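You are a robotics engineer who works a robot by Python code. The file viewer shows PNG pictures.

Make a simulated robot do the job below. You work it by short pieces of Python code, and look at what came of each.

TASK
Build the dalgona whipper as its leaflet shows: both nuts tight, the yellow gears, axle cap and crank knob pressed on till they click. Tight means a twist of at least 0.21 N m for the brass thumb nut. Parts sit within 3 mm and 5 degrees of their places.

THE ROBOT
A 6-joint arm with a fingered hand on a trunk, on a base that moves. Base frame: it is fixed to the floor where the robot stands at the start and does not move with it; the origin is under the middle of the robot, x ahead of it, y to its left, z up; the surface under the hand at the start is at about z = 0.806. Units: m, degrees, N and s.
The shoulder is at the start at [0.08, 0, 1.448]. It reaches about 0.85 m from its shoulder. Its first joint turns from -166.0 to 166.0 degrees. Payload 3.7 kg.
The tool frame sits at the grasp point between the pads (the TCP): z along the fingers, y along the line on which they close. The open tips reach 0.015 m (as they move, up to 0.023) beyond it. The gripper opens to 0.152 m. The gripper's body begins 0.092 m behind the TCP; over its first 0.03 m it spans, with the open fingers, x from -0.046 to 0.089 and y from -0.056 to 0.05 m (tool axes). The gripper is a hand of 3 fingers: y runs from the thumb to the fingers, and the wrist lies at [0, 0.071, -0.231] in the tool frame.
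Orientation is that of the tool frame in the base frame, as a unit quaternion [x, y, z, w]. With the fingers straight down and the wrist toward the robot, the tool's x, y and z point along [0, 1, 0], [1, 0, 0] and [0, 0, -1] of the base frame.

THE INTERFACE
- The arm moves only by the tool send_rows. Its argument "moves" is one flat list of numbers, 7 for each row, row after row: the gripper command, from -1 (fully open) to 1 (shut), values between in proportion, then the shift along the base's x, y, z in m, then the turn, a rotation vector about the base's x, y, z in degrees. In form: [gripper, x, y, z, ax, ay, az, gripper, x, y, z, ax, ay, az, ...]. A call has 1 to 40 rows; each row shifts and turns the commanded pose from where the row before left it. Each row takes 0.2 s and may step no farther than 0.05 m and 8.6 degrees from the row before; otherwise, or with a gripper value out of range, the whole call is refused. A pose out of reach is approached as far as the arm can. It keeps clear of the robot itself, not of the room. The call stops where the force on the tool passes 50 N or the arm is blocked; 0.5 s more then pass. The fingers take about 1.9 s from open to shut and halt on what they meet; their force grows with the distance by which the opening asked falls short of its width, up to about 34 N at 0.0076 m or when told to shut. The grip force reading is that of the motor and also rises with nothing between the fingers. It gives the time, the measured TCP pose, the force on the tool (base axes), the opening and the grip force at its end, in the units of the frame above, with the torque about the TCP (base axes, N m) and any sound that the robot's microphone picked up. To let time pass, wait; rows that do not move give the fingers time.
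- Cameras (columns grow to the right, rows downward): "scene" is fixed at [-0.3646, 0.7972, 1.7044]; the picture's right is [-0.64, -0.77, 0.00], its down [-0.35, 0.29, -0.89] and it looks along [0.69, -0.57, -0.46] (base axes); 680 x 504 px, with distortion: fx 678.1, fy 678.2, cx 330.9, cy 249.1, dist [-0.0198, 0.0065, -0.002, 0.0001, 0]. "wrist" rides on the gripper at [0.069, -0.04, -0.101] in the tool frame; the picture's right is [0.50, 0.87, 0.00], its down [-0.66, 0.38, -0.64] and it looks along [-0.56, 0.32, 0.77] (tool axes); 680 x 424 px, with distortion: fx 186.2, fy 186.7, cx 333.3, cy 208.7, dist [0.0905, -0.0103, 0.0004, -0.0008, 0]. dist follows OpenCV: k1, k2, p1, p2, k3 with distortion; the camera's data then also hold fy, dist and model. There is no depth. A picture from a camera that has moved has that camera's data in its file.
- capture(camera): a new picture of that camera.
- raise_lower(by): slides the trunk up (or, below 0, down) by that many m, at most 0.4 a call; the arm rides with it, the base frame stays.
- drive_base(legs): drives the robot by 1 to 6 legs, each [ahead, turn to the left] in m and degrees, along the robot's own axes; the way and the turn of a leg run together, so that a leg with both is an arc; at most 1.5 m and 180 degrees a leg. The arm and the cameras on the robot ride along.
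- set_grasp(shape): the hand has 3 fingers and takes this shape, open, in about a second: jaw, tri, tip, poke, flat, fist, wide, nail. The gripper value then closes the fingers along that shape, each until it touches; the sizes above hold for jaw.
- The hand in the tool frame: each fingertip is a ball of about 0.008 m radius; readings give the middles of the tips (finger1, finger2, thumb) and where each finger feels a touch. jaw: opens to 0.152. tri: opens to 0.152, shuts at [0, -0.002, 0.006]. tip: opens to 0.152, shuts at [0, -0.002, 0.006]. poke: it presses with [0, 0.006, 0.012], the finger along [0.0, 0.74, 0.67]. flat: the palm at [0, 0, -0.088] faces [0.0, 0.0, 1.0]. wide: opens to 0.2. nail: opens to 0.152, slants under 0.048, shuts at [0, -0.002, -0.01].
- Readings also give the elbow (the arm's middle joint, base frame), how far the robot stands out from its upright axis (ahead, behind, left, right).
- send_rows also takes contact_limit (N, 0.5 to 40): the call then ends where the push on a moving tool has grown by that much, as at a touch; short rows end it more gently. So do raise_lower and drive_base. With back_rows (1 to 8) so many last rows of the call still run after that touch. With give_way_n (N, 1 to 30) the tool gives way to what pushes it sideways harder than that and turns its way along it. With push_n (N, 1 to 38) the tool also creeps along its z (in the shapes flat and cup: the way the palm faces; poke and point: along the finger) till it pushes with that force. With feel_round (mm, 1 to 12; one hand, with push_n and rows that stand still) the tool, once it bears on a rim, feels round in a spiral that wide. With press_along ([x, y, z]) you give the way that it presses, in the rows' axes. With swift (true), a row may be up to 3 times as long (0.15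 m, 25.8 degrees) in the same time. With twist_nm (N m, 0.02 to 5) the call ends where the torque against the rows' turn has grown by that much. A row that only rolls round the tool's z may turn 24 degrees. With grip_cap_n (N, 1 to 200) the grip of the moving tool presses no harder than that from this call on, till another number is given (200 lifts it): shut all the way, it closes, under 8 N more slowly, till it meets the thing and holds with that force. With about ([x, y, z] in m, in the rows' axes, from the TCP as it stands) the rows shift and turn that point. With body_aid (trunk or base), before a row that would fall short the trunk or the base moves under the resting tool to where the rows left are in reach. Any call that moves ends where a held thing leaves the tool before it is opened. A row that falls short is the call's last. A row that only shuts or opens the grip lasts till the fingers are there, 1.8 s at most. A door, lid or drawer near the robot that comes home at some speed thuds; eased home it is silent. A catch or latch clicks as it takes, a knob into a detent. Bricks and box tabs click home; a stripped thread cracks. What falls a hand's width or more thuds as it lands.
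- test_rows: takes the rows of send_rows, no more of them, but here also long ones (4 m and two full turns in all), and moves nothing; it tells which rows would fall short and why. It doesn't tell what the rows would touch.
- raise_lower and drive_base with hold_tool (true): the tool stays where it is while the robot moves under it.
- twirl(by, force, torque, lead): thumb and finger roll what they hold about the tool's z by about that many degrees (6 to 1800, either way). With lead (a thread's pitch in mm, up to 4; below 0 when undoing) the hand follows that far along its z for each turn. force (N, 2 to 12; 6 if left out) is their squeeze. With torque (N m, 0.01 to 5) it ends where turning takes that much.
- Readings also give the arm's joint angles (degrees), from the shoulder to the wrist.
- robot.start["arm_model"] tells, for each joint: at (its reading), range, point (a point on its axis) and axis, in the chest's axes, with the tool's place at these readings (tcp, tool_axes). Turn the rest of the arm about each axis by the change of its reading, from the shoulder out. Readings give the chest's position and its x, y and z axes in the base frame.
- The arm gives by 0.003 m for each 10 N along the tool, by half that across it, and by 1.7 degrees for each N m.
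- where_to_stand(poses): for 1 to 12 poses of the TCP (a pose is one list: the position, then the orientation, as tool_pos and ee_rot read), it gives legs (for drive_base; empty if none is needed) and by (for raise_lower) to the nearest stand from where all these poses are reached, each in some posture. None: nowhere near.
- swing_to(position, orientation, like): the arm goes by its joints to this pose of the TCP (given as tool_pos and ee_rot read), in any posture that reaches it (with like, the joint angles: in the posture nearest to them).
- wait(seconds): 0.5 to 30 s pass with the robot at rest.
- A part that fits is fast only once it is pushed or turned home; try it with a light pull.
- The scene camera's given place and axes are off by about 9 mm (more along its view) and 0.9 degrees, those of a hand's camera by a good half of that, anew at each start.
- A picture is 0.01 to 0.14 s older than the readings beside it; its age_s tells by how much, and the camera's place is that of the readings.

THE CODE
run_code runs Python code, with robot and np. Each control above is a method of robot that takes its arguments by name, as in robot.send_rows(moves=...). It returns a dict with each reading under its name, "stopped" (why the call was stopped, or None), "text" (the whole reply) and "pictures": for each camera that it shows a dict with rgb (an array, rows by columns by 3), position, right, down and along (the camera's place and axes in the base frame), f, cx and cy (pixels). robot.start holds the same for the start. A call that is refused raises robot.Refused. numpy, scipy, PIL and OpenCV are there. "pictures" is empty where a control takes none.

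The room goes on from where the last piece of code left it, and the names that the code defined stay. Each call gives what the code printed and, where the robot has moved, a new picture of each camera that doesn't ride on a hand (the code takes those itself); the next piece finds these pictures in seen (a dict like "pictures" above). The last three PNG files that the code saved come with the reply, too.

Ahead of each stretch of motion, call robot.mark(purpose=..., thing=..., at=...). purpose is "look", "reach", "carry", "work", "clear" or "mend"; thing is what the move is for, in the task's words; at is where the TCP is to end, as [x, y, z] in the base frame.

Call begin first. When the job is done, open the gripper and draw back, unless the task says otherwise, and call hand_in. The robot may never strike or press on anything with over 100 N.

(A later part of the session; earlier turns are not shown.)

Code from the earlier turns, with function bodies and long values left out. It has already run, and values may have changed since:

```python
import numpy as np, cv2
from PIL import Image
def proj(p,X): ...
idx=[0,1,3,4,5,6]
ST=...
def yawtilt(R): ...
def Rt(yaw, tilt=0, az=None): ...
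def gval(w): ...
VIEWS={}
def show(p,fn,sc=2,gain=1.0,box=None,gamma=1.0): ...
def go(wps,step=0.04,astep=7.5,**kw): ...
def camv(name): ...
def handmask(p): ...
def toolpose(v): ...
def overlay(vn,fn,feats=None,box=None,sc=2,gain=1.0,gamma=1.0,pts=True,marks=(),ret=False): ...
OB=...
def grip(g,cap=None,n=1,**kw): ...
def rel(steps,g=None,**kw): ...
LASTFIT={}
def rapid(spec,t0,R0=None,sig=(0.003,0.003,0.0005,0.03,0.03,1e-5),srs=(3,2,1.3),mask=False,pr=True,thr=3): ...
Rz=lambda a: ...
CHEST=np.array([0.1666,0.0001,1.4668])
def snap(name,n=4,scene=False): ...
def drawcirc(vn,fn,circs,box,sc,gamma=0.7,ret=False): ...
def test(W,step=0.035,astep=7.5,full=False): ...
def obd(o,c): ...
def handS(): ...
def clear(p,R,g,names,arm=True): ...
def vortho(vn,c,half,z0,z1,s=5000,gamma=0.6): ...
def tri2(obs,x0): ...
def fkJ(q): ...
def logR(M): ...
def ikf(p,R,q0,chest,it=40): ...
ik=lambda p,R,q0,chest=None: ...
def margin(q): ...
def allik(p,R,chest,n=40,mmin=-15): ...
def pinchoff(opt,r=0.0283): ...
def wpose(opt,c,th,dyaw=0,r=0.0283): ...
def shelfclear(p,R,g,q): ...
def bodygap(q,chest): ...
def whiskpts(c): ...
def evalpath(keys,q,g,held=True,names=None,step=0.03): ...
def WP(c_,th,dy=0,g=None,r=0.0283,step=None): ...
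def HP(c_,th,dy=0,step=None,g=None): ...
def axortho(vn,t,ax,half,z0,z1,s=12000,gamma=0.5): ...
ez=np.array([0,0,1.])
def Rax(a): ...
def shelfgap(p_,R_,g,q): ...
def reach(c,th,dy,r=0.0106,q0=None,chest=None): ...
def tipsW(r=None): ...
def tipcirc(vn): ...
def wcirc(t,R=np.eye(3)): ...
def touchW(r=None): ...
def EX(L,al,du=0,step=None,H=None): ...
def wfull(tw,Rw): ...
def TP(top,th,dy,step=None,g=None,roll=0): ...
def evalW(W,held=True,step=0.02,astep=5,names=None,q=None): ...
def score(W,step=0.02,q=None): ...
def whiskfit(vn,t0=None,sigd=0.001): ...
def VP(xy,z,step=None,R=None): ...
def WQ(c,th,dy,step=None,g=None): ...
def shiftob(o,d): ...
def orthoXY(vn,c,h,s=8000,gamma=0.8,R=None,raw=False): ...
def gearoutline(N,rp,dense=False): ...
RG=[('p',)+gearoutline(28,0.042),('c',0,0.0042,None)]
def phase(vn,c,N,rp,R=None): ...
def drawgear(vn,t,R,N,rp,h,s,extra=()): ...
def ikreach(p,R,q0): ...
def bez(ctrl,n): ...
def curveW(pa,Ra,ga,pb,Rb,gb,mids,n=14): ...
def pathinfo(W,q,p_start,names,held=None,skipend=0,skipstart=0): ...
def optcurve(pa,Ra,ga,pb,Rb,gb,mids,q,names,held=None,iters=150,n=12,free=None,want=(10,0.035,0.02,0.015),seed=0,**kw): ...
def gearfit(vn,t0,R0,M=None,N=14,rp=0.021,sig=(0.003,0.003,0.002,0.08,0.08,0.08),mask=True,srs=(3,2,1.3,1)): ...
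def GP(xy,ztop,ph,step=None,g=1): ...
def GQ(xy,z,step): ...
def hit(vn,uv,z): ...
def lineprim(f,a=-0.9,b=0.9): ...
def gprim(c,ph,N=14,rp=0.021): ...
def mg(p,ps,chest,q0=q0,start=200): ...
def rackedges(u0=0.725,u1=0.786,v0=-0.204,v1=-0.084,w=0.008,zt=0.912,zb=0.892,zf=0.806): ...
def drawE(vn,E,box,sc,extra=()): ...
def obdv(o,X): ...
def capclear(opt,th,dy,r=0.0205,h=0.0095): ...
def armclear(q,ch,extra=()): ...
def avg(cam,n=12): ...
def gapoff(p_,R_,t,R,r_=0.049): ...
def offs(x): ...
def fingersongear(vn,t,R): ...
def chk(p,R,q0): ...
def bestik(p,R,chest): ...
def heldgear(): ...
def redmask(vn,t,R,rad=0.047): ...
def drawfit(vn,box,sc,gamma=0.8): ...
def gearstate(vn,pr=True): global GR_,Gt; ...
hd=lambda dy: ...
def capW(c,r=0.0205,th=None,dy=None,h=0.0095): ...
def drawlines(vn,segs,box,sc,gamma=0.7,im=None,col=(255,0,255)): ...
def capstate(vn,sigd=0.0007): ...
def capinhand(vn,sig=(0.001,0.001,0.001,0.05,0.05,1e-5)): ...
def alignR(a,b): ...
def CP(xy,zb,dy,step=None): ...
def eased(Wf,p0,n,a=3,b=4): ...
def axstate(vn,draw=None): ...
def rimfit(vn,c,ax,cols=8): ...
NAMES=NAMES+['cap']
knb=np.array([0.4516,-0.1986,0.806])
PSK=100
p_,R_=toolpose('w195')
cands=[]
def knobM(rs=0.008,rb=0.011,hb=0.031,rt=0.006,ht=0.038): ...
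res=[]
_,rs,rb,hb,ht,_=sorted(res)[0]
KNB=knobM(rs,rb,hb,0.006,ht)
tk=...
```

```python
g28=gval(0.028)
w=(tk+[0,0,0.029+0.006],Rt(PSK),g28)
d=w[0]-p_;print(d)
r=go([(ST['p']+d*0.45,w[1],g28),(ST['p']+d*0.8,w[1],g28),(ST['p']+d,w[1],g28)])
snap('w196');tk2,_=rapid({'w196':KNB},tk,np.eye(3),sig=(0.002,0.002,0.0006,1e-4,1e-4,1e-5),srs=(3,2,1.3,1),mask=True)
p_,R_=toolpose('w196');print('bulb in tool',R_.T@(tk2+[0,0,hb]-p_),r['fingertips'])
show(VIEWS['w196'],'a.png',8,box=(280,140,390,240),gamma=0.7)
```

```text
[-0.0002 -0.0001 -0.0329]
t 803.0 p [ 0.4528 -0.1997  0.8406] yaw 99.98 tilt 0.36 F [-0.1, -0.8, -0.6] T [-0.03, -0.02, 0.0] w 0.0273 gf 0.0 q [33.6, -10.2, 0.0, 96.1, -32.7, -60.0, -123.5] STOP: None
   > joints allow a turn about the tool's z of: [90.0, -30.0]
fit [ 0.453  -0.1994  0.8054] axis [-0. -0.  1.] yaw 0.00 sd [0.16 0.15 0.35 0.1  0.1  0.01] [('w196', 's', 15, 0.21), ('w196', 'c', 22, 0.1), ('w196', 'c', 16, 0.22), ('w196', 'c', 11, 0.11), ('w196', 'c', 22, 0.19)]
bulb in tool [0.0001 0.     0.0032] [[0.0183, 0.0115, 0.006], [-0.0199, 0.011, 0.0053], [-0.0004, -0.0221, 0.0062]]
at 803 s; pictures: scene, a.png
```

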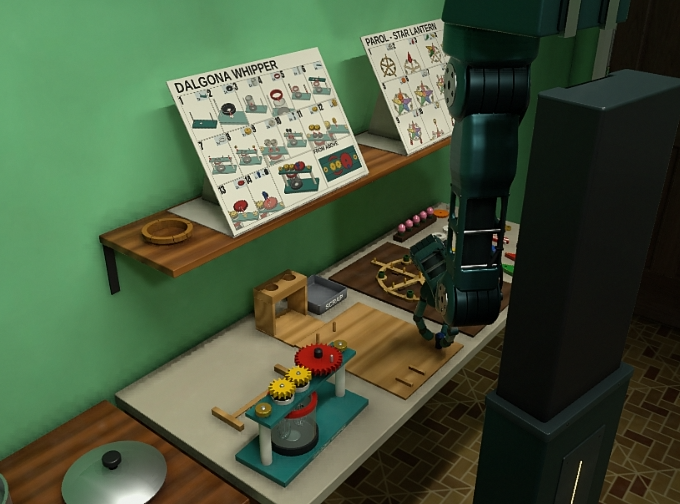

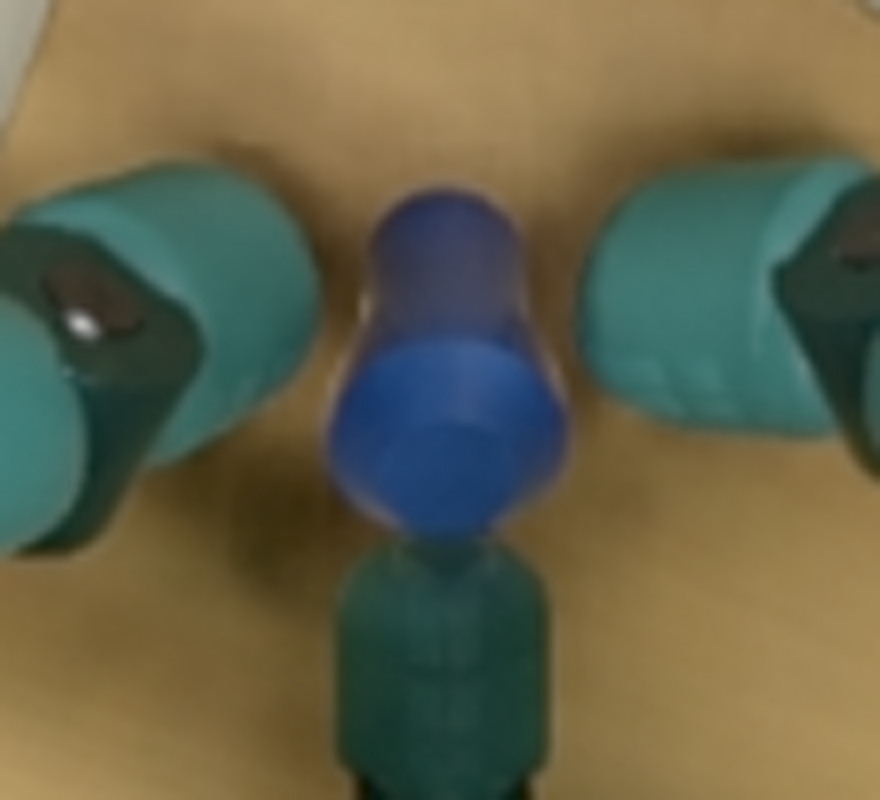

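```python
r=grip(1,cap=10,n=3);print(r.get('touch'))
snap('w197');tk3,Rk3=rapid({'w197':KNB},tk2,np.eye(3),sig=(0.002,0.002,0.0006,0.05,0.05,1e-5),srs=(3,2,1.3,1),mask=True)
p_,R_=toolpose('w197');print('base in tool',R_.T@(tk3-p_),R_.T@Rk3[:,2]);Kt=R_.T@(tk3-p_);KR=R_.T@Rk3
if r.get('touch') and all(x is not None for x in r['touch']):
    robot.mark(purpose='carry',thing='crank knob',at=[0.418,0.1465,0.986])
    r=rel([[0,0,0.004],[0,0,0.008],[0,0,0.010]],g=1);print(r['fingertips'],r.get('touch'))
    snap('w198');p_,R_=toolpose('w198');tk4,Rk4=rapid({'w198':KNB},p_+R_@Kt,R_@KR,sig=(0.001,0.001,0.001,0.05,0.05,1e-5),srs=(3,2,1.3,1),mask=True)
    print('base in tool',R_.T@(tk4-p_),R_.T@Rk4[:,2])
    Image.fromarray(np.hstack([overlay(v,None,[],(310,150,362,220),9,gamma=0.7,ret=True,pts=False) for v in ('w196','w197','w198')])).save('a.png')
```

```text
t 804.3 p [ 0.4525 -0.1997  0.8401] yaw 99.98 tilt 0.36 F [-0.5, -0.6, 0.2] T [0.0, 0.02, 0.01] w 0.0182 gf 9.7 q [33.7, -10.2, 0.0, 96.0, -32.8, -59.9, -123.5] STOP: None
   > mean force: [0.04, -0.2, -0.03]
   > touch: [[0.0082, 0.0064, 0.0058], [-0.0093, 0.0069, 0.0048], [-0.0013, -0.0084, 0.0049]]
   > joints allow a turn about the tool's z of: [90.0, -30.0]
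   tips [[0.0141, 0.0074, 0.0063], [-0.0155, 0.0091, 0.0052], [-0.0005, -0.0148, 0.0044]]
[[0.0082, 0.0064, 0.0058], [-0.0093, 0.0069, 0.0048], [-0.0013, -0.0084, 0.0049]]
fit [ 0.4529 -0.1992  0.8055] axis [0.0057 0.0411 0.9991] yaw -0.01 sd [0.25 0.22 0.59 6.73 4.76 0.01] [('w197', 'c', 15, 0.04), ('w197', 'c', 8, 0.22)]
base in tool [-0.0005  0.0008  0.0347] [-0.0128  0.033  -0.9994]
t 805.3 p [ 0.4517 -0.1987  0.8621] yaw 99.98 tilt 0.36 F [-0.4, -0.8, 0.6] T [0.01, -0.01, 0.01] w 0.0182 gf 9.9 q [33.4, -11.0, 0.0, 101.3, -31.6, -63.9, -126.0] STOP: None
   > touch: [[0.0083, 0.0059, 0.0062], [-0.0092, 0.0069, 0.0052], [-0.0017, -0.0092, 0.0043]]
   > joints allow a turn about the tool's z of: [80.0, -30.0]
[[0.0141, 0.0074, 0.0063], [-0.0155, 0.0091, 0.0052], [-0.0005, -0.0148, 0.0044]] [[0.0083, 0.0059, 0.0062], [-0.0092, 0.0069, 0.0052], [-0.0017, -0.0092, 0.0043]]
fit [ 0.4521 -0.1973  0.8267] axis [0.0182 0.0325 0.9993] yaw 0.01 sd [0.34 0.3  0.9  6.97 5.67 0.01] [('w198', 'c', 15, 0.06), ('w198', 'c', 9, 0.11)]
base in tool [-0.0003  0.0008  0.0347] [-0.024   0.0229 -0.9994]
at 805 s; pictures: scene, a.png
```

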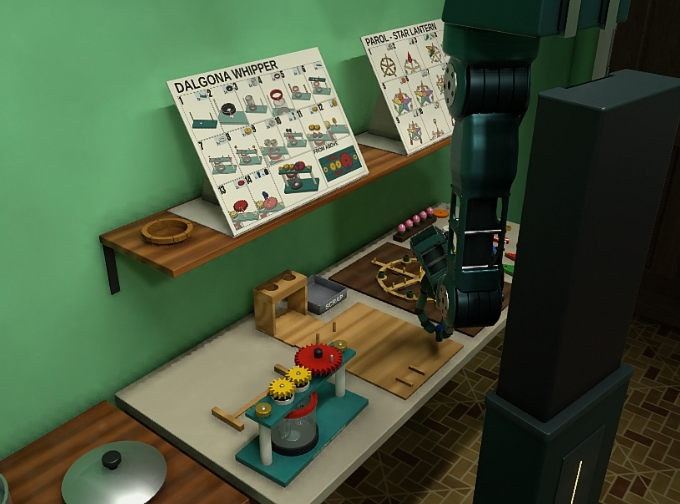

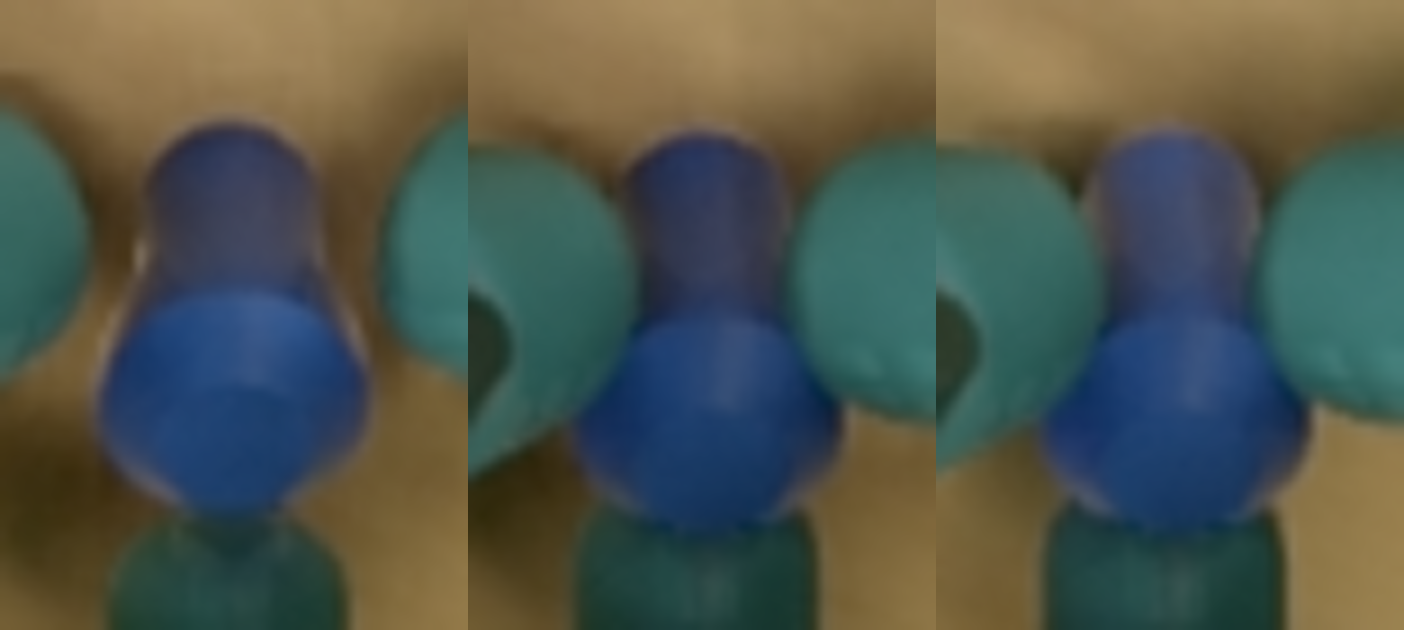

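```python
Kt=R_.T@(tk4-p_);KR=R_.T@Rk4
def KP(xy,zb,ps,step=None):
    R=Rt(ps);R=alignR(R@KR[:,2],ez)@R;w=(np.array([xy[0],xy[1],zb])-R@Kt,R,1);return w if step is None else w+(step,)
pinP=np.array([0.4449,0.1545])+0.028*np.array([np.cos(np.radians(197.5)),np.sin(np.radians(197.5))]);OB['pin']=('c',pinP[0],pinP[1],0.003,0.964)
PSP=163
wH=KP(pinP,0.972,PSP);print(wH[0],yawtilt(wH[1]),bestik(wH[0],wH[1],CHEST))
NAMES=[n for n in NAMES if n!='knob'];NC=NAMES+['blkR','rail1','rail2']
heldK=[(Kt+KR[:,2]*0.006,0.009),(Kt+KR[:,2]*0.018,0.009)]
pa=ST['p'].copy();Ra=ST['R'].copy()
mids=[[0.48,-0.17,0.93,0.1,0,0,0],[0.55,-0.02,1.0,0.4,0,0,0],[0.48,0.10,1.03,0.85,0,0,0]]
mids=optcurve(pa,Ra,1,wH[0],wH[1],1,mids,ST['q'].copy(),NC,held=heldK,iters=220,n=14,skipend=1,want=(7,0.035,0.02,0.016),free=[1,1,1,1,0.3,0.3,1])
Wc=curveW(pa,Ra,1,wH[0],wH[1],1,mids,20)
print(pathinfo(Wc,ST['q'].copy(),pa,NC,heldK));print(mids)
q=ST['q'].copy()
for w in Wc:
    q,m=chk(w[0],w[1],q);b=w[0]+w[1]@Kt;print(w[0],np.round(yawtilt(w[1]),1),m,'base to rg/pin %.3f %.3f'%(obd(OB['rg'],b)-0.008*0,obd(OB['pin'],b)),q[idx].round(0))
```

```text
[0.4194 0.1445 1.0067] (np.float64(163.0), np.float64(1.9007681498086184)) (11, 0.059, [-55, -14, 0, 136, -38, -104, -123])
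cost 0.444 {'m': 8.3, 'body': 0.035, 'shelf': 0.119, 'ob': (0.0171, 'pin', 12), 'L': 0.397, 'dq': 8.2, 'J': 90} [ -55.  -14.  136.  -38. -104. -123.] iters 220
{'m': 8.3, 'body': 0.035, 'shelf': 0.119, 'ob': (0.005, 'pin', 19), 'L': 0.397, 'dq': 5.9, 'J': 91, 'q': array([ -55.453 ,  -13.8093,    0.    ,  136.4595,  -37.5402, -104.3397, -122.6773])}
[[ 0.4705 -0.1152  0.9109 -0.2931  2.0129  0.324   0.    ]
 [ 0.5326  0.0292  0.9794  0.5734  0.2473 -0.1637  0.    ]
 [ 0.4386  0.0774  1.0348  0.8019 -0.3827  0.4952 -0.4108]]
[ 0.4561 -0.1806  0.8716] [97.4  0.1] (43, 0.056, 0.177) base to rg/pin 0.289 0.325 [  29.  -12.  104.  -34.  -70. -121.]
[ 0.4612 -0.1618  0.8822] [96.6  0.1] (40, 0.052, 0.1666) base to rg/pin 0.271 0.307 [  24.  -12.  107.  -35.  -75. -117.]
[ 0.4664 -0.142   0.8932] [97.3  0.3] (36, 0.047, 0.158) base to rg/pin 0.251 0.288 [  19.  -13.  110.  -36.  -79. -115.]
[ 0.4715 -0.1216  0.9045] [99.4  0.5] (32, 0.044, 0.1517) base to rg/pin 0.231 0.269 [  14.  -13.  113.  -36.  -83. -114.]
[ 0.476  -0.1009  0.9159] [102.4   0.6] (29, 0.04, 0.1477) base to rg/pin 0.211 0.249 [   9.  -14.  116.  -36.  -86. -114.]
[ 0.4796 -0.0802  0.9273] [106.3   0.8] (26, 0.038, 0.1457) base to rg/pin 0.191 0.230 [   4.  -14.  118.  -36.  -89. -115.]
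[ 0.4821 -0.0598  0.9386] [110.7   0.9] (24, 0.036, 0.1433) base to rg/pin 0.171 0.211 [  -1.  -14.  121.  -36.  -91. -116.]
[ 0.4833 -0.0398  0.9496] [115.4   1. ] (22, 0.035, 0.1358) base to rg/pin 0.152 0.193 [  -5.  -14.  124.  -36.  -93. -117.]
[ 0.4831 -0.0204  0.9603] [120.4   1. ] (20, 0.035, 0.128) base to rg/pin 0.133 0.174 [ -10.  -15.  126.  -36.  -95. -119.]
[ 0.4814 -0.0018  0.9705] [125.4   1.1] (18, 0.035, 0.1225) base to rg/pin 0.114 0.156 [ -15.  -15.  129.  -36.  -96. -120.]
[0.4783 0.0159 0.9799] [130.3   1.2] (16, 0.036, 0.1194) base to rg/pin 0.096 0.139 [ -19.  -15.  131.  -36.  -98. -122.]
[0.4738 0.0328 0.9885] [135.1   1.2] (14, 0.038, 0.1187) base to rg/pin 0.079 0.122 [ -23.  -15.  133.  -36.  -99. -123.]
[0.4681 0.0488 0.9962] [139.7   1.3] (12, 0.039, 0.1196) base to rg/pin 0.063 0.105 [ -28.  -15.  135.  -36. -100. -125.]
[0.4614 0.064  1.0026] [143.9   1.4] (11, 0.041, 0.1222) base to rg/pin 0.049 0.088 [ -32.  -15.  136.  -36. -102. -125.]
[0.4539 0.0784 1.0077] [147.8   1.5] (10, 0.043, 0.1263) base to rg/pin 0.038 0.072 [ -36.  -15.  137.  -36. -103. -126.]
[0.446  0.0921 1.0113] [151.4   1.5] (9, 0.046, 0.1314) base to rg/pin 0.031 0.057 [ -41.  -15.  138.  -37. -104. -126.]
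[0.4381 0.1054 1.0132] [154.7   1.6] (8, 0.049, 0.137) base to rg/pin 0.029 0.043 [ -45.  -15.  139.  -37. -105. -126.]
[0.4307 0.1184 1.0132] [157.6   1.7] (8, 0.052, 0.1422) base to rg/pin 0.029 0.029 [ -49.  -14.  139.  -37. -105. -125.]
[0.4242 0.1313 1.0111] [160.4   1.8] (9, 0.055, 0.1452) base to rg/pin 0.026 0.017 [ -52.  -14.  138.  -38. -105. -124.]
[0.4194 0.1445 1.0067] [163.    1.9] (11, 0.059, 0.147) base to rg/pin 0.022 0.008 [ -55.  -14.  136.  -38. -104. -123.]
at 805 s; pictures: none, as the robot has not moved
```

```python
m2=mids.copy();m2[0,3]=0.0;m2[0,4:]=0;m2[0,0]+=0.012;m2[0,2]+=0.008;m2[1,3]=0.45
Wc=eased(curveW(pa,Ra,1,wH[0],wH[1],1,m2,200),pa,20,a=2,b=4)
print(pathinfo(Wc,ST['q'].copy(),pa,NC,heldK,skipend=4))
tt=test(Wc,0.04,8.5);assert 'every row is in reach' in tt
r=go(Wc,0.04,8.5);print(r['fingertips'],r.get('touch'))
snap('w199',scene=True)
show(VIEWS['w199'],'a.png',5,box=(230,90,420,260),gamma=0.75)
show(VIEWS['Sw199'],'b.png',7,box=(260,290,400,400),gamma=0.8)
```

```text
{'m': 8.4, 'body': 0.035, 'shelf': 0.116, 'ob': (0.0265, 'nutR', 13), 'L': 0.399, 'dq': 5.9, 'J': 89, 'q': array([ -55.4532,  -13.8093,    0.    ,  136.4595,  -37.5403, -104.3397, -122.6771])}
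20 rows: every row is in reach
fingertips at the last pose, as now bent (base frame): [[0.408, 0.133, 1.001], [0.415, 0.161, 1.001], [0.434, 0.139, 1.002]]
t 809.8 p [0.4198 0.1442 1.0071] yaw 163.07 tilt 1.78 F [-0.3, -0.2, 0.9] T [-0.03, 0.01, -0.03] w 0.0183 gf 10.1 q [-55.4, -13.8, 0.0, 136.7, -37.6, -104.4, -122.8] STOP: None
   > touch: [[0.0085, 0.0054, 0.0054], [-0.0099, 0.0067, 0.0055], [-0.0006, -0.0095, 0.005]]
   > joints allow a turn about the tool's z of: [10.0, -50.0]
[[0.0141, 0.0074, 0.0063], [-0.0155, 0.0086, 0.0051], [-0.0005, -0.0148, 0.0044]] [[0.0085, 0.0054, 0.0054], [-0.0099, 0.0067, 0.0055], [-0.0006, -0.0095, 0.005]]
at 810 s; pictures: scene, a.png, b.png
```

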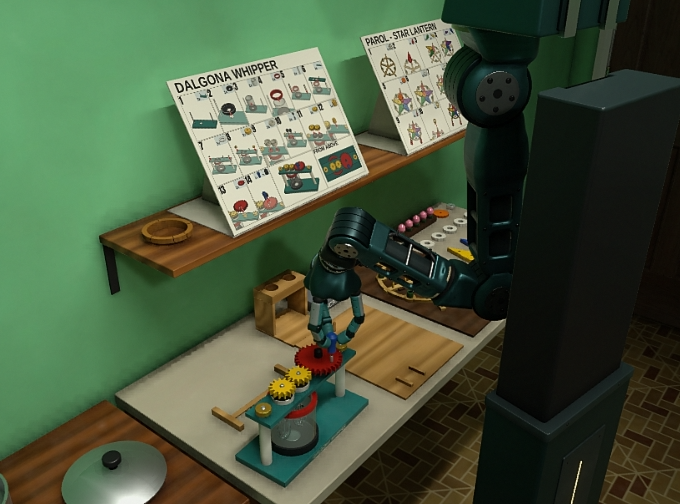

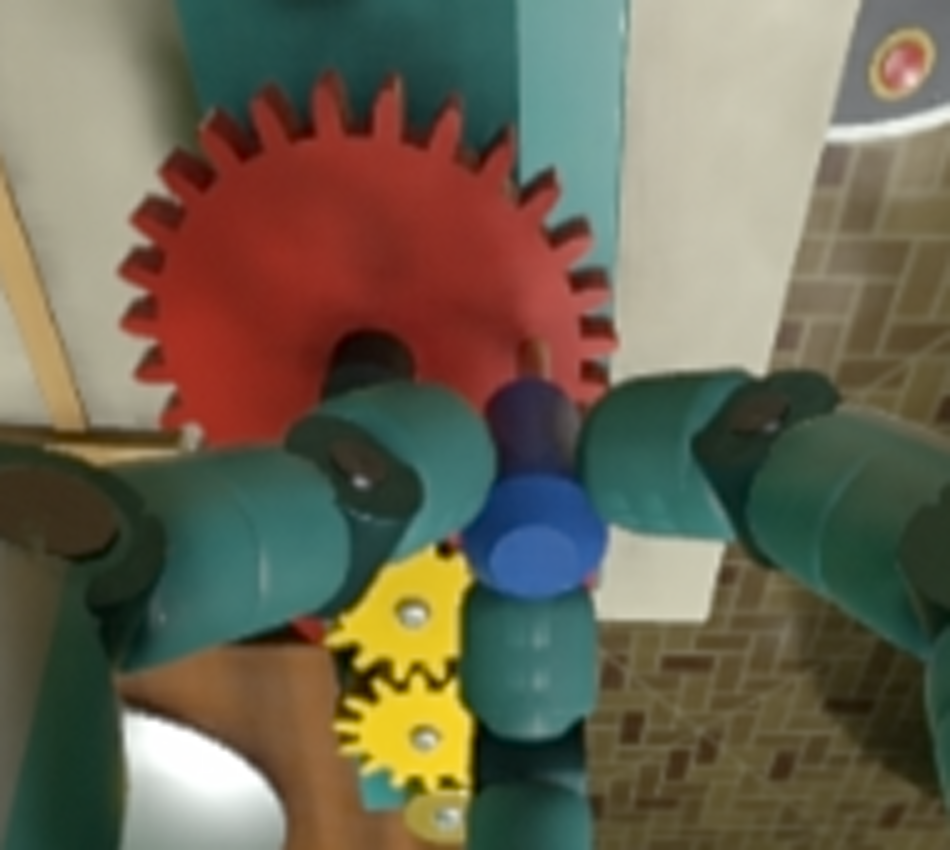

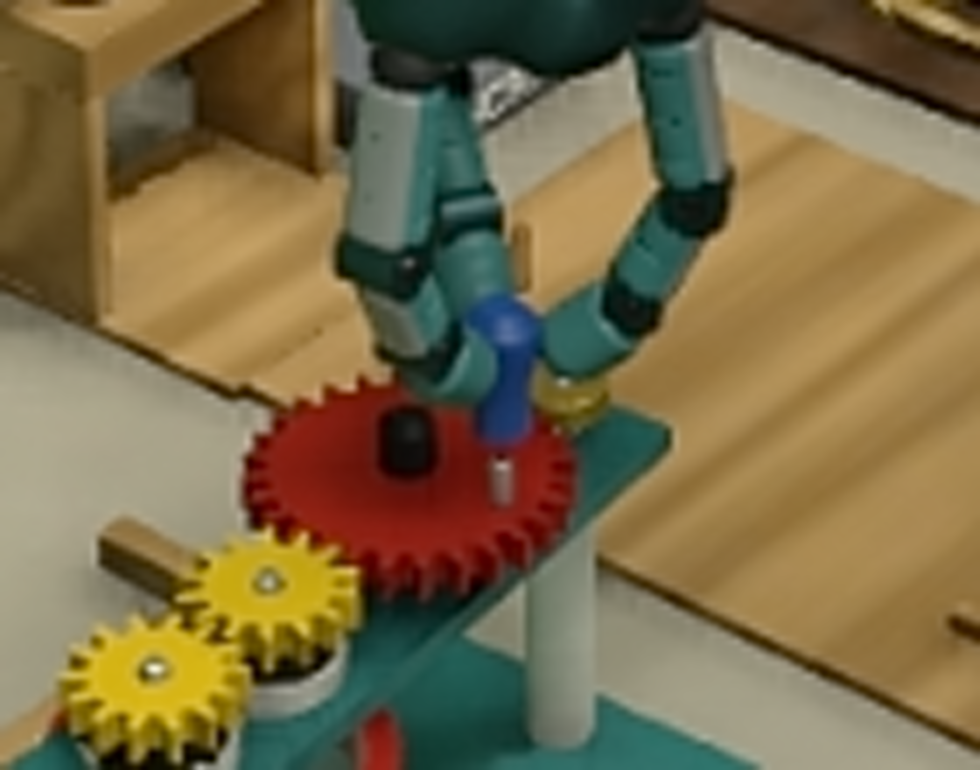

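```python
KNH=[('c',0.0,0.008,[(-55,55)]),('c',0.032,0.0105,[(-30,30),(85,115),(245,275)]),('c',0.037,0.006,None)]
def knobstate(vn,y0=197.5):
    p_,R_=toolpose(vn)
    tk,Rk=rapid({vn:KNH},p_+R_@Kt,R_@KR,sig=(0.0007,0.0007,0.0007,0.03,0.03,1e-5),srs=(2,1.3,1),mask=False)
    m=handmask(VIEWS[vn]).astype(np.uint8).copy();q=camv(vn);an=np.radians(np.arange(0,360,10))
    P=np.vstack([np.c_[r_*np.cos(an),r_*np.sin(an),0*an+z] for z,r_ in ((0,0.0095),(0.032,0.012))])@Rk.T+tk
    cv2.fillConvexPoly(m,cv2.convexHull(proj(q,P).astype(np.float32)).astype(np.int32),1);VIEWS[vn]['mask']=m
    tG,RG_=rapid({vn:RG[:1]},[0.4449,0.1545,0.9497],Rz(y0),sig=(0.002,0.002,0.001,0.01,0.01,0.04),srs=(3,2,1.3,1),mask=True)
    pin=tG+RG_@np.array([0.028,0,0.012]);d=tk-pin
    print('knob foot - pin(12mm) mm',(d*1000).round(2),'foot over gear %.1f'%((tk-tG)[2]*1000),'knob tilt',np.degrees(Rk[:2,2]).round(1),'gear yaw %.1f'%(np.degrees(np.arctan2(RG_[1,0],RG_[0,0]))%360),'in tool',R_.T@(tk-p_))
    return tk,Rk,tG,RG_,pin
tk,Rk,tG,RG_,pin=knobstate('w199')
pb=tG+RG_@np.array([0.028,0,0])
drawcirc('w199','a.png',[(pb,0.003,(0,255,255)),(tk,0.008,(255,255,0),Rk),(tk+Rk[:,2]*0.032,0.0105,(255,255,0),Rk),(tk+Rk[:,2]*0.037,0.006,(255,255,0),Rk),(tG,0.0078,(0,255,255))],(285,145,365,215),12)
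```

```text
fit [0.4186 0.1467 0.9733] axis [ 0.0054 -0.0312  0.9995] yaw 63.04 sd [0.16 0.24 0.43 4.12 4.86 0.01] [('w199', 'c', 15, 0.04), ('w199', 'c', 16, 0.13), ('w199', 'c', 41, 0.12)]
fit [0.4453 0.155  0.9495] axis [0.0011 0.0001 1.    ] yaw -162.41 sd [0.22 0.33 0.63 8.98 8.1  5.03] [('w199', 'p', 95, 0.14)]
knob foot - pin(12mm) mm [-0.09  0.14 11.76] foot over gear 23.8 knob tilt [ 0.3 -1.8] gear yaw 197.6 in tool [-0.001   0.0011  0.0344]
at 810 s; pictures: a.png
```

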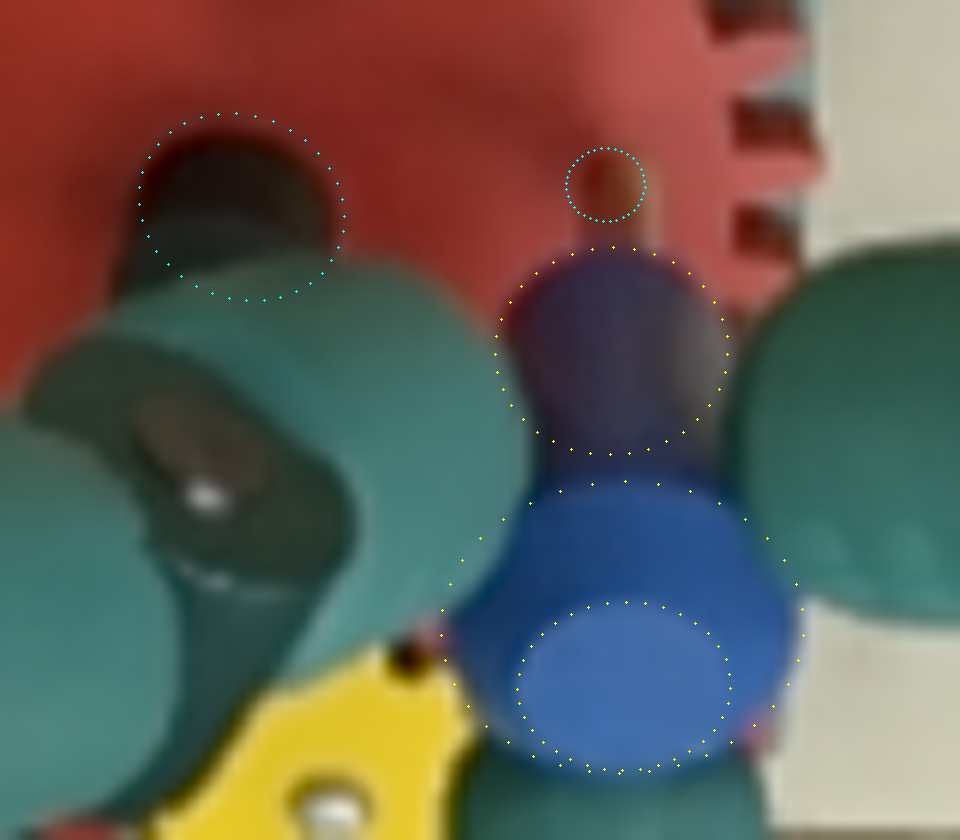

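```python
p_,R_=toolpose('w199');Kt=R_.T@(tk-p_);KR=R_.T@alignR(Rk[:,2],(Rk[:,2]*0.75+ez*0.25)/np.linalg.norm(Rk[:,2]*0.75+ez*0.25))@Rk
w=KP(pin[:2],tG[2]+0.0163,PSP,0.004);print(w[0]-ST['p'],yawtilt(w[1]))
r=go([w],contact_limit=2)
snap('w200');tk,Rk,tG,RG_,pin=knobstate('w200')
```

```text
[-0.      0.0007 -0.0074] (np.float64(163.0), np.float64(0.6253809704241886))
t 810.7 p [0.4192 0.145  0.9998] yaw 163.01 tilt 0.83 F [0.3, 0.4, 1.2] T [-0.01, -0.02, 0.01] w 0.0183 gf 9.8 q [-56.4, -13.7, 0.0, 134.6, -38.5, -104.0, -121.9] STOP: None
   > touch: [[0.0089, 0.0058, 0.005], [-0.0093, 0.0069, 0.005], [-0.0006, -0.0091, 0.0057]]
   > joints allow a turn about the tool's z of: [10.0, -50.0]
fit [0.4184 0.1461 0.9657] axis [ 0.0047 -0.0092  0.9999] yaw 63.04 sd [0.17 0.23 0.42 4.17 4.96 0.01] [('w200', 'c', 15, 0.06), ('w200', 'c', 16, 0.15), ('w200', 'c', 42, 0.08)]
fit [0.445  0.1544 0.9493] axis [0.0017 0.0008 1.    ] yaw -162.36 sd [0.21 0.33 0.63 8.74 8.2  4.78] [('w200', 'p', 86, 0.12)]
knob foot - pin(12mm) mm [0.01 0.13 4.25] foot over gear 16.3 knob tilt [ 0.3 -0.5] gear yaw 197.6 in tool [-0.0009  0.0009  0.0341]
at 811 s; pictures: scene
```

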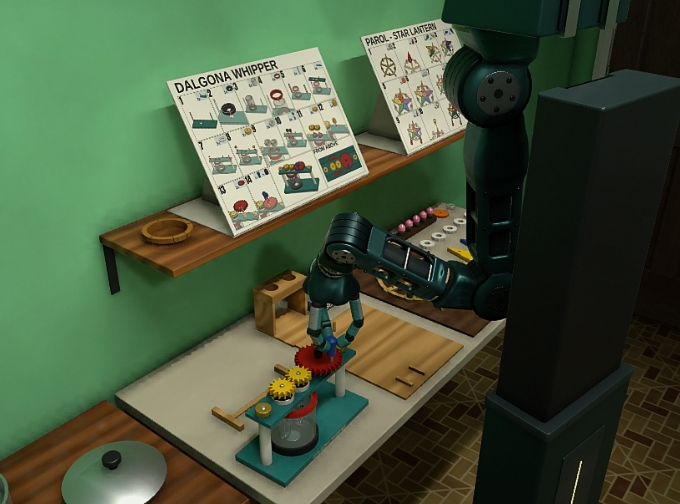

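```python
r=rel([[0,0,-0.001]]*5+[[0,0,-0.0015]]*2+[[-0.00006,0.00021,-0.001]]*6+[[0,0,-0.0008]]*3,g=1,contact_limit=2.5)
print(r['fingertips'])
snap('w201',scene=True);tk,Rk,tG,RG_,pin=knobstate('w201',196)
show(VIEWS['w201'],'a.png',5,box=(230,90,420,260),gamma=0.75)
show(VIEWS['Sw201'],'b.png',7,box=(260,290,400,400),gamma=0.8)
```

```text
t 814.4 p [0.4172 0.1447 0.9839] yaw 162.91 tilt 0.83 F [-1.1, 0.3, 0.8] T [0.0, 0.01, -0.01] w 0.0193 gf 9.3 q [-56.8, -14.6, 0.0, 131.7, -38.1, -101.2, -119.1] STOP: None
   > touch: [[0.0094, 0.006, 0.0063], [-0.0099, 0.0068, 0.005], [-0.001, -0.0085, 0.0052]]
   > joints allow a turn about the tool's z of: [20.0, -50.0]
[[0.0141, 0.0074, 0.0063], [-0.0142, 0.0084, 0.0044], [-0.0005, -0.0148, 0.0044]]
fit [0.4179 0.1474 0.9496] axis [-0.0179  0.0072  0.9998] yaw 62.96 sd [0.16 0.23 0.43 4.22 4.84 0.01] [('w201', 'c', 15, 0.05), ('w201', 'c', 16, 0.15), ('w201', 'c', 41, 0.09)]
fit [0.4451 0.1549 0.9503] axis [-0.0031 -0.0059  1.    ] yaw -162.43 sd [0.16 0.36 0.61 7.91 7.75 3.7 ] [('w201', 'p', 96, 0.25)]
knob foot - pin(12mm) mm [ -0.49   1.03 -12.51] foot over gear -0.6 knob tilt [-1.   0.4] gear yaw 197.6 in tool [-0.0009  0.0006  0.0344]
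at 814 s; pictures: scene, a.png, b.png
```

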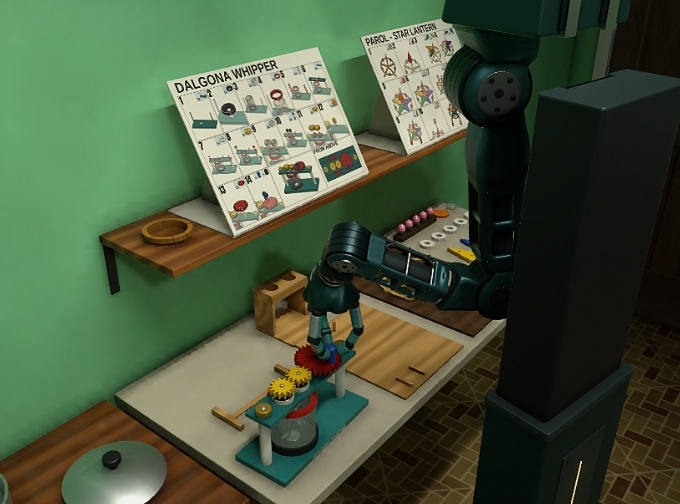

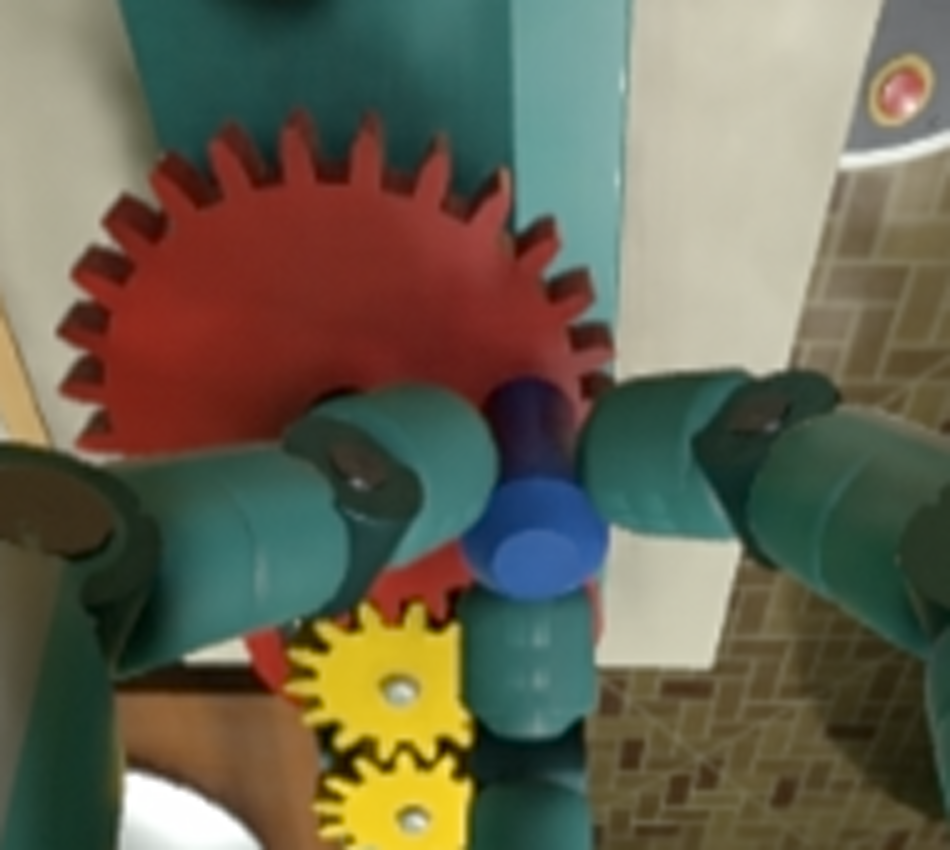

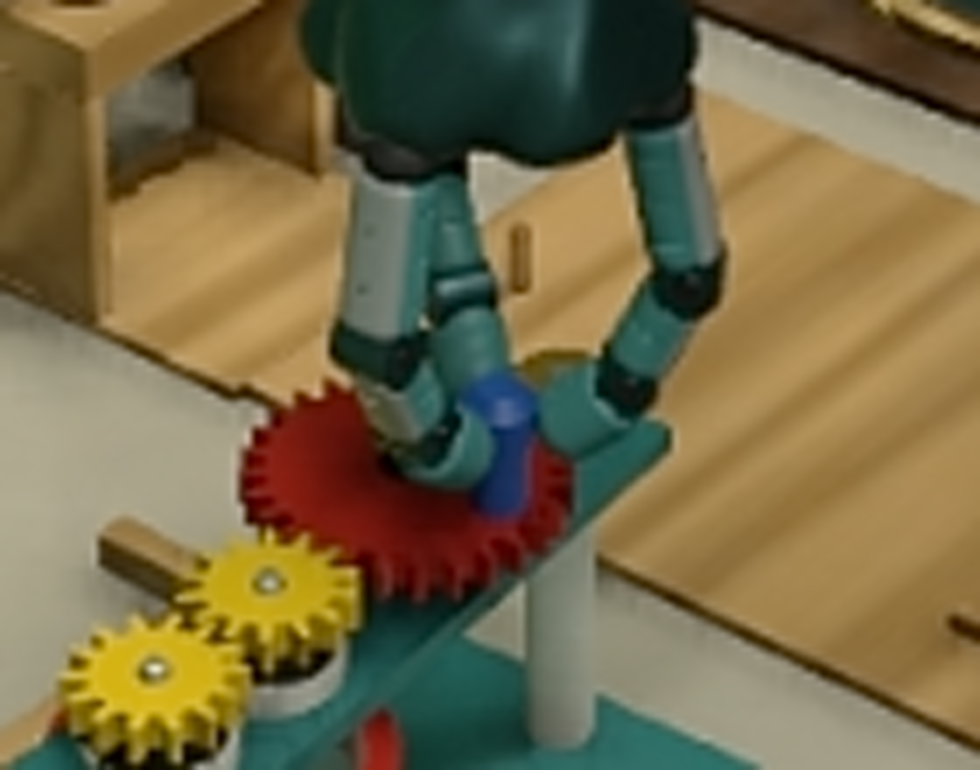

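```python
robot.mark(purpose='work',thing='crank knob',at=(ST['p']-[0,0,0.001]).round(4).tolist())
r=rel([[0,0,0]]+[[0,0,-0.0007]]*10,g=1,contact_limit=16,grip_cap_n=20)
print(r['fingertips'])
snap('w202');tk,Rk,tG,RG_,pin=knobstate('w202',197)
show(VIEWS['w202'],'a.png',5,box=(230,90,420,260),gamma=0.75)
```

```text
t 817.1 p [0.4183 0.1452 0.9805] yaw 162.91 tilt 0.92 F [-5.1, -1.1, 11.0] T [0.02, 0.01, -0.04] w 0.0193 gf 20.0 q [-56.8, -14.9, 0.0, 131.1, -38.0, -100.4, -118.5] STOP: None
   > touch: [[0.0096, 0.0061, 0.0053], [-0.0098, 0.0069, 0.0054], [-0.0009, -0.0077, 0.0043]]
   > joints allow a turn about the tool's z of: [20.0, -50.0]
   > heard: snap
[[0.0138, 0.0073, 0.0049], [-0.015, 0.0081, 0.0049], [0.0009, -0.0133, 0.0037]]
fit [0.4181 0.1478 0.9469] axis [-0.0526  0.0025  0.9986] yaw 63.01 sd [0.16 0.23 0.42 4.32 4.88 0.01] [('w202', 'c', 15, 0.03), ('w202', 'c', 16, 0.18), ('w202', 'c', 44, 0.11)]
fit [0.4455 0.1551 0.9505] axis [-0.0088 -0.0074  0.9999] yaw -162.23 sd [0.16 0.35 0.58 7.38 8.02 3.68] [('w202', 'p', 97, 0.36)]
knob foot - pin(12mm) mm [ -0.62   1.33 -15.22] foot over gear -3.5 knob tilt [-3.   0.1] gear yaw 197.8 in tool [-0.0015  0.0006  0.0337]
at 817 s; pictures: scene, a.png
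```

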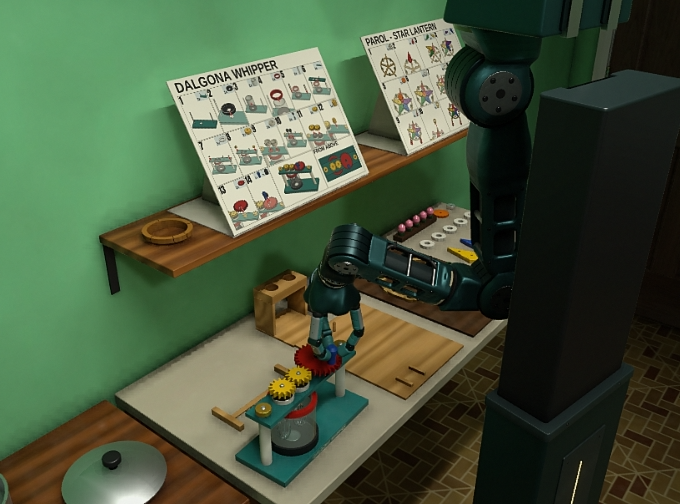

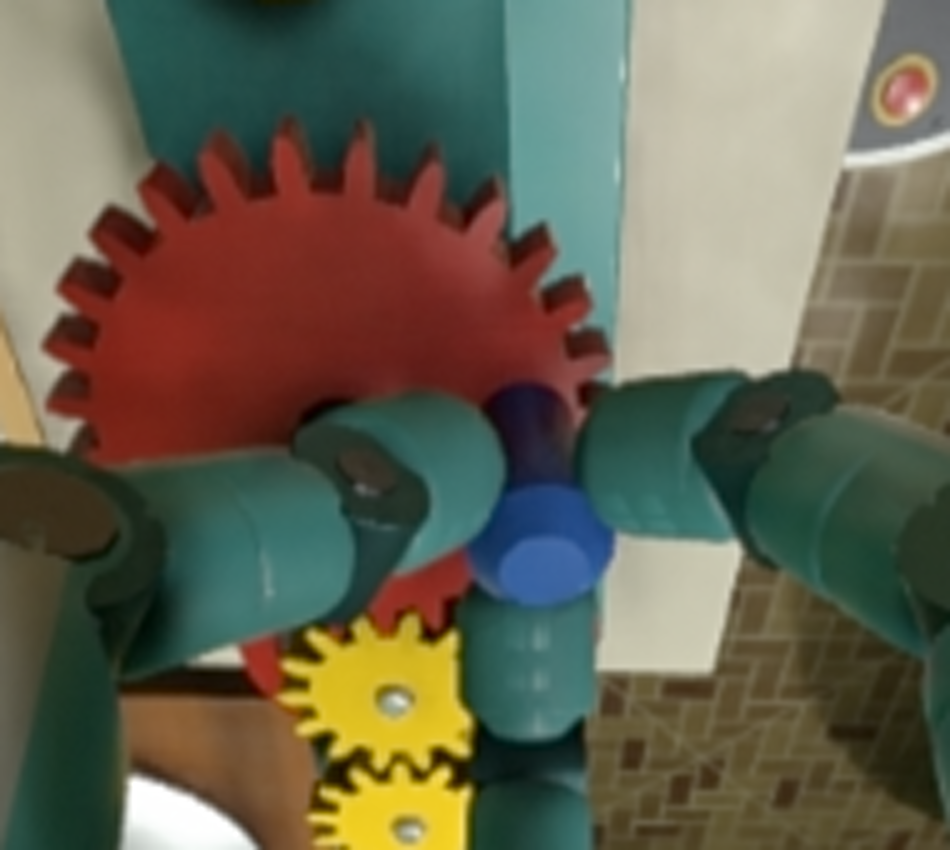

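```python
r=rel([[0,0,0.002],[-0.0002,0.0006,0.0015],[-0.0002,0.0008,0.001],[0,0,0],[0,0,0]],g=1,grip_cap_n=12)
snap('w203');tk,Rk,tG,RG_,pin=knobstate('w203',196.5)
r=rel([[0,0,0.0006]]*4+[[0,0,0]]*3,g=1,contact_limit=4)
snap('w204',scene=True);tk,Rk,tG,RG_,pin=knobstate('w204',196)
Image.fromarray(np.hstack([overlay(v,None,[],(270,290,380,390),6,gamma=0.8,ret=True,pts=False) for v in ('Sw201','Sw204')])).save('a.png')
```

```text
t 818.6 p [0.4179 0.1454 0.9821] yaw 162.85 tilt 0.92 F [-1.7, -1.9, 4.6] T [-0.02, 0.03, 0.0] w 0.0196 gf 12.1 q [-56.8, -14.6, 0.0, 131.3, -38.1, -101.0, -118.8] STOP: None
   > mean force: [-1.75, -1.47, 3.84]
   > touch: [[0.0091, 0.0057, 0.0056], [-0.0097, 0.0076, 0.0048], [-0.0005, -0.0091, 0.0053]]
   > joints allow a turn about the tool's z of: [20.0, -50.0]
fit [0.4178 0.1477 0.9482] axis [-0.0237  0.0061  0.9997] yaw 62.87 sd [0.16 0.23 0.42 4.28 4.83 0.01] [('w203', 'c', 15, 0.03), ('w203', 'c', 16, 0.21), ('w203', 'c', 43, 0.13)]
fit [0.4453 0.155  0.9503] axis [-0.0042 -0.0041  1.    ] yaw -162.56 sd [0.17 0.36 0.61 7.99 7.71 3.86] [('w203', 'p', 95, 0.24)]
knob foot - pin(12mm) mm [ -0.69   1.11 -13.9 ] foot over gear -2.0 knob tilt [-1.4  0.3] gear yaw 197.4 in tool [-0.0011  0.0008  0.0342]
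t 820.5 p [0.419  0.1436 0.9828] yaw 162.85 tilt 0.92 F [-1.0, -0.8, 1.5] T [0.0, 0.0, -0.01] w 0.0186 gf 11.6 q [-56.9, -14.6, 0.0, 131.4, -38.1, -101.1, -118.9] STOP: None
   > mean force: [-0.9, -1.89, 1.69]
   > touch: [[0.0093, 0.0059, 0.0048], [-0.0088, 0.0071, 0.0049], [-0.0001, -0.0085, 0.0046]]
   > joints allow a turn about the tool's z of: [20.0, -50.0]
fit [0.4173 0.1473 0.9487] axis [-0.0095  0.002   1.    ] yaw 62.93 sd [0.16 0.23 0.43 4.2  4.85 0.01] [('w204', 'c', 15, 0.03), ('w204', 'c', 16, 0.14), ('w204', 'c', 41, 0.12)]
fit [0.4453 0.1549 0.9493] axis [-0.0018 -0.0018  1.    ] yaw -163.58 sd [0.16 0.35 0.58 7.73 7.58 3.78] [('w204', 'p', 94, 0.2)]
knob foot - pin(12mm) mm [ -1.06   0.37 -12.58] foot over gear -0.6 knob tilt [-0.5  0.1] gear yaw 196.4 in tool [-0.0009  0.001   0.0342]
at 820 s; pictures: scene, a.png
```

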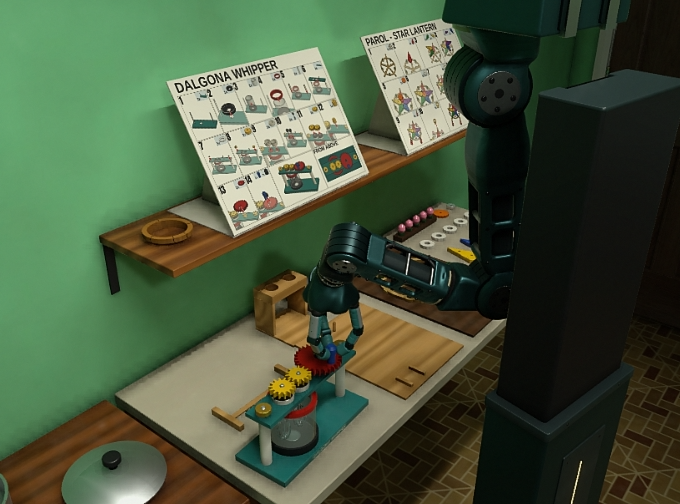

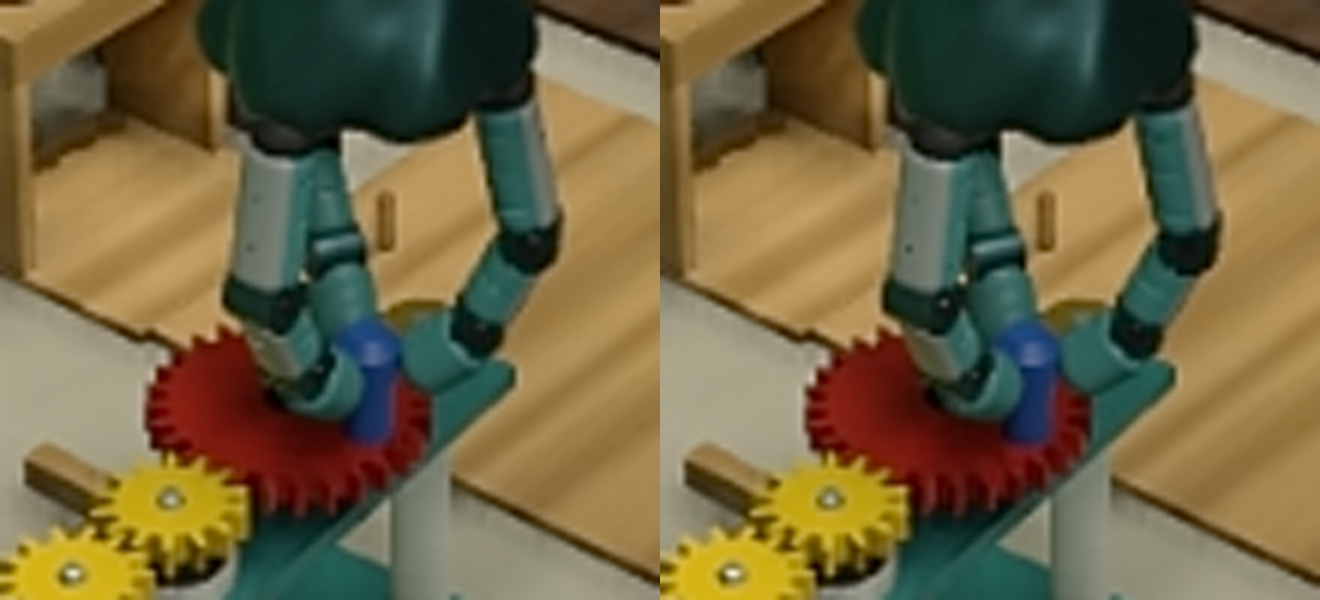

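```python
r=rel([[0,0,0.0007]]*5+[[0,0,0]]*3,g=1,contact_limit=4.5)
snap('w205',scene=True);tk,Rk,tG,RG_,pin=knobstate('w205',196)
Image.fromarray(np.hstack([overlay(v,None,[],(270,290,380,390),6,gamma=0.8,ret=True,pts=False) for v in ('Sw204','Sw205')])).save('a.png')
```

```text
t 822.6 p [0.4175 0.1463 0.9856] yaw 162.85 tilt 0.89 F [1.5, -0.8, -2.4] T [-0.05, 0.01, -0.01] w 0.0183 gf 11.4 q [-57.2, -14.4, 0.0, 131.8, -38.3, -101.8, -119.1] STOP: None
   > mean force: [1.46, -0.91, -2.26]
   > touch: [[0.0088, 0.0068, 0.0055], [-0.0105, 0.0074, 0.0048], [-0.0013, -0.0084, 0.0049]]
   > joints allow a turn about the tool's z of: [20.0, -50.0]
fit [0.4164 0.1477 0.9509] axis [0.0041 0.0231 0.9997] yaw 62.90 sd [0.16 0.22 0.42 4.22 4.88 0.01] [('w205', 'c', 15, 0.04), ('w205', 'c', 16, 0.16), ('w205', 'c', 40, 0.1)]
fit [0.4446 0.1557 0.9503] axis [0.0029 0.002  1.    ] yaw -164.11 sd [0.18 0.33 0.58 7.66 7.87 4.08] [('w205', 'p', 95, 0.24)]
knob foot - pin(12mm) mm [ -1.21  -0.34 -11.5 ] foot over gear 0.6 knob tilt [0.2 1.3] gear yaw 195.9 in tool [-0.0003  0.001   0.0345]
at 823 s; pictures: scene, a.png
```

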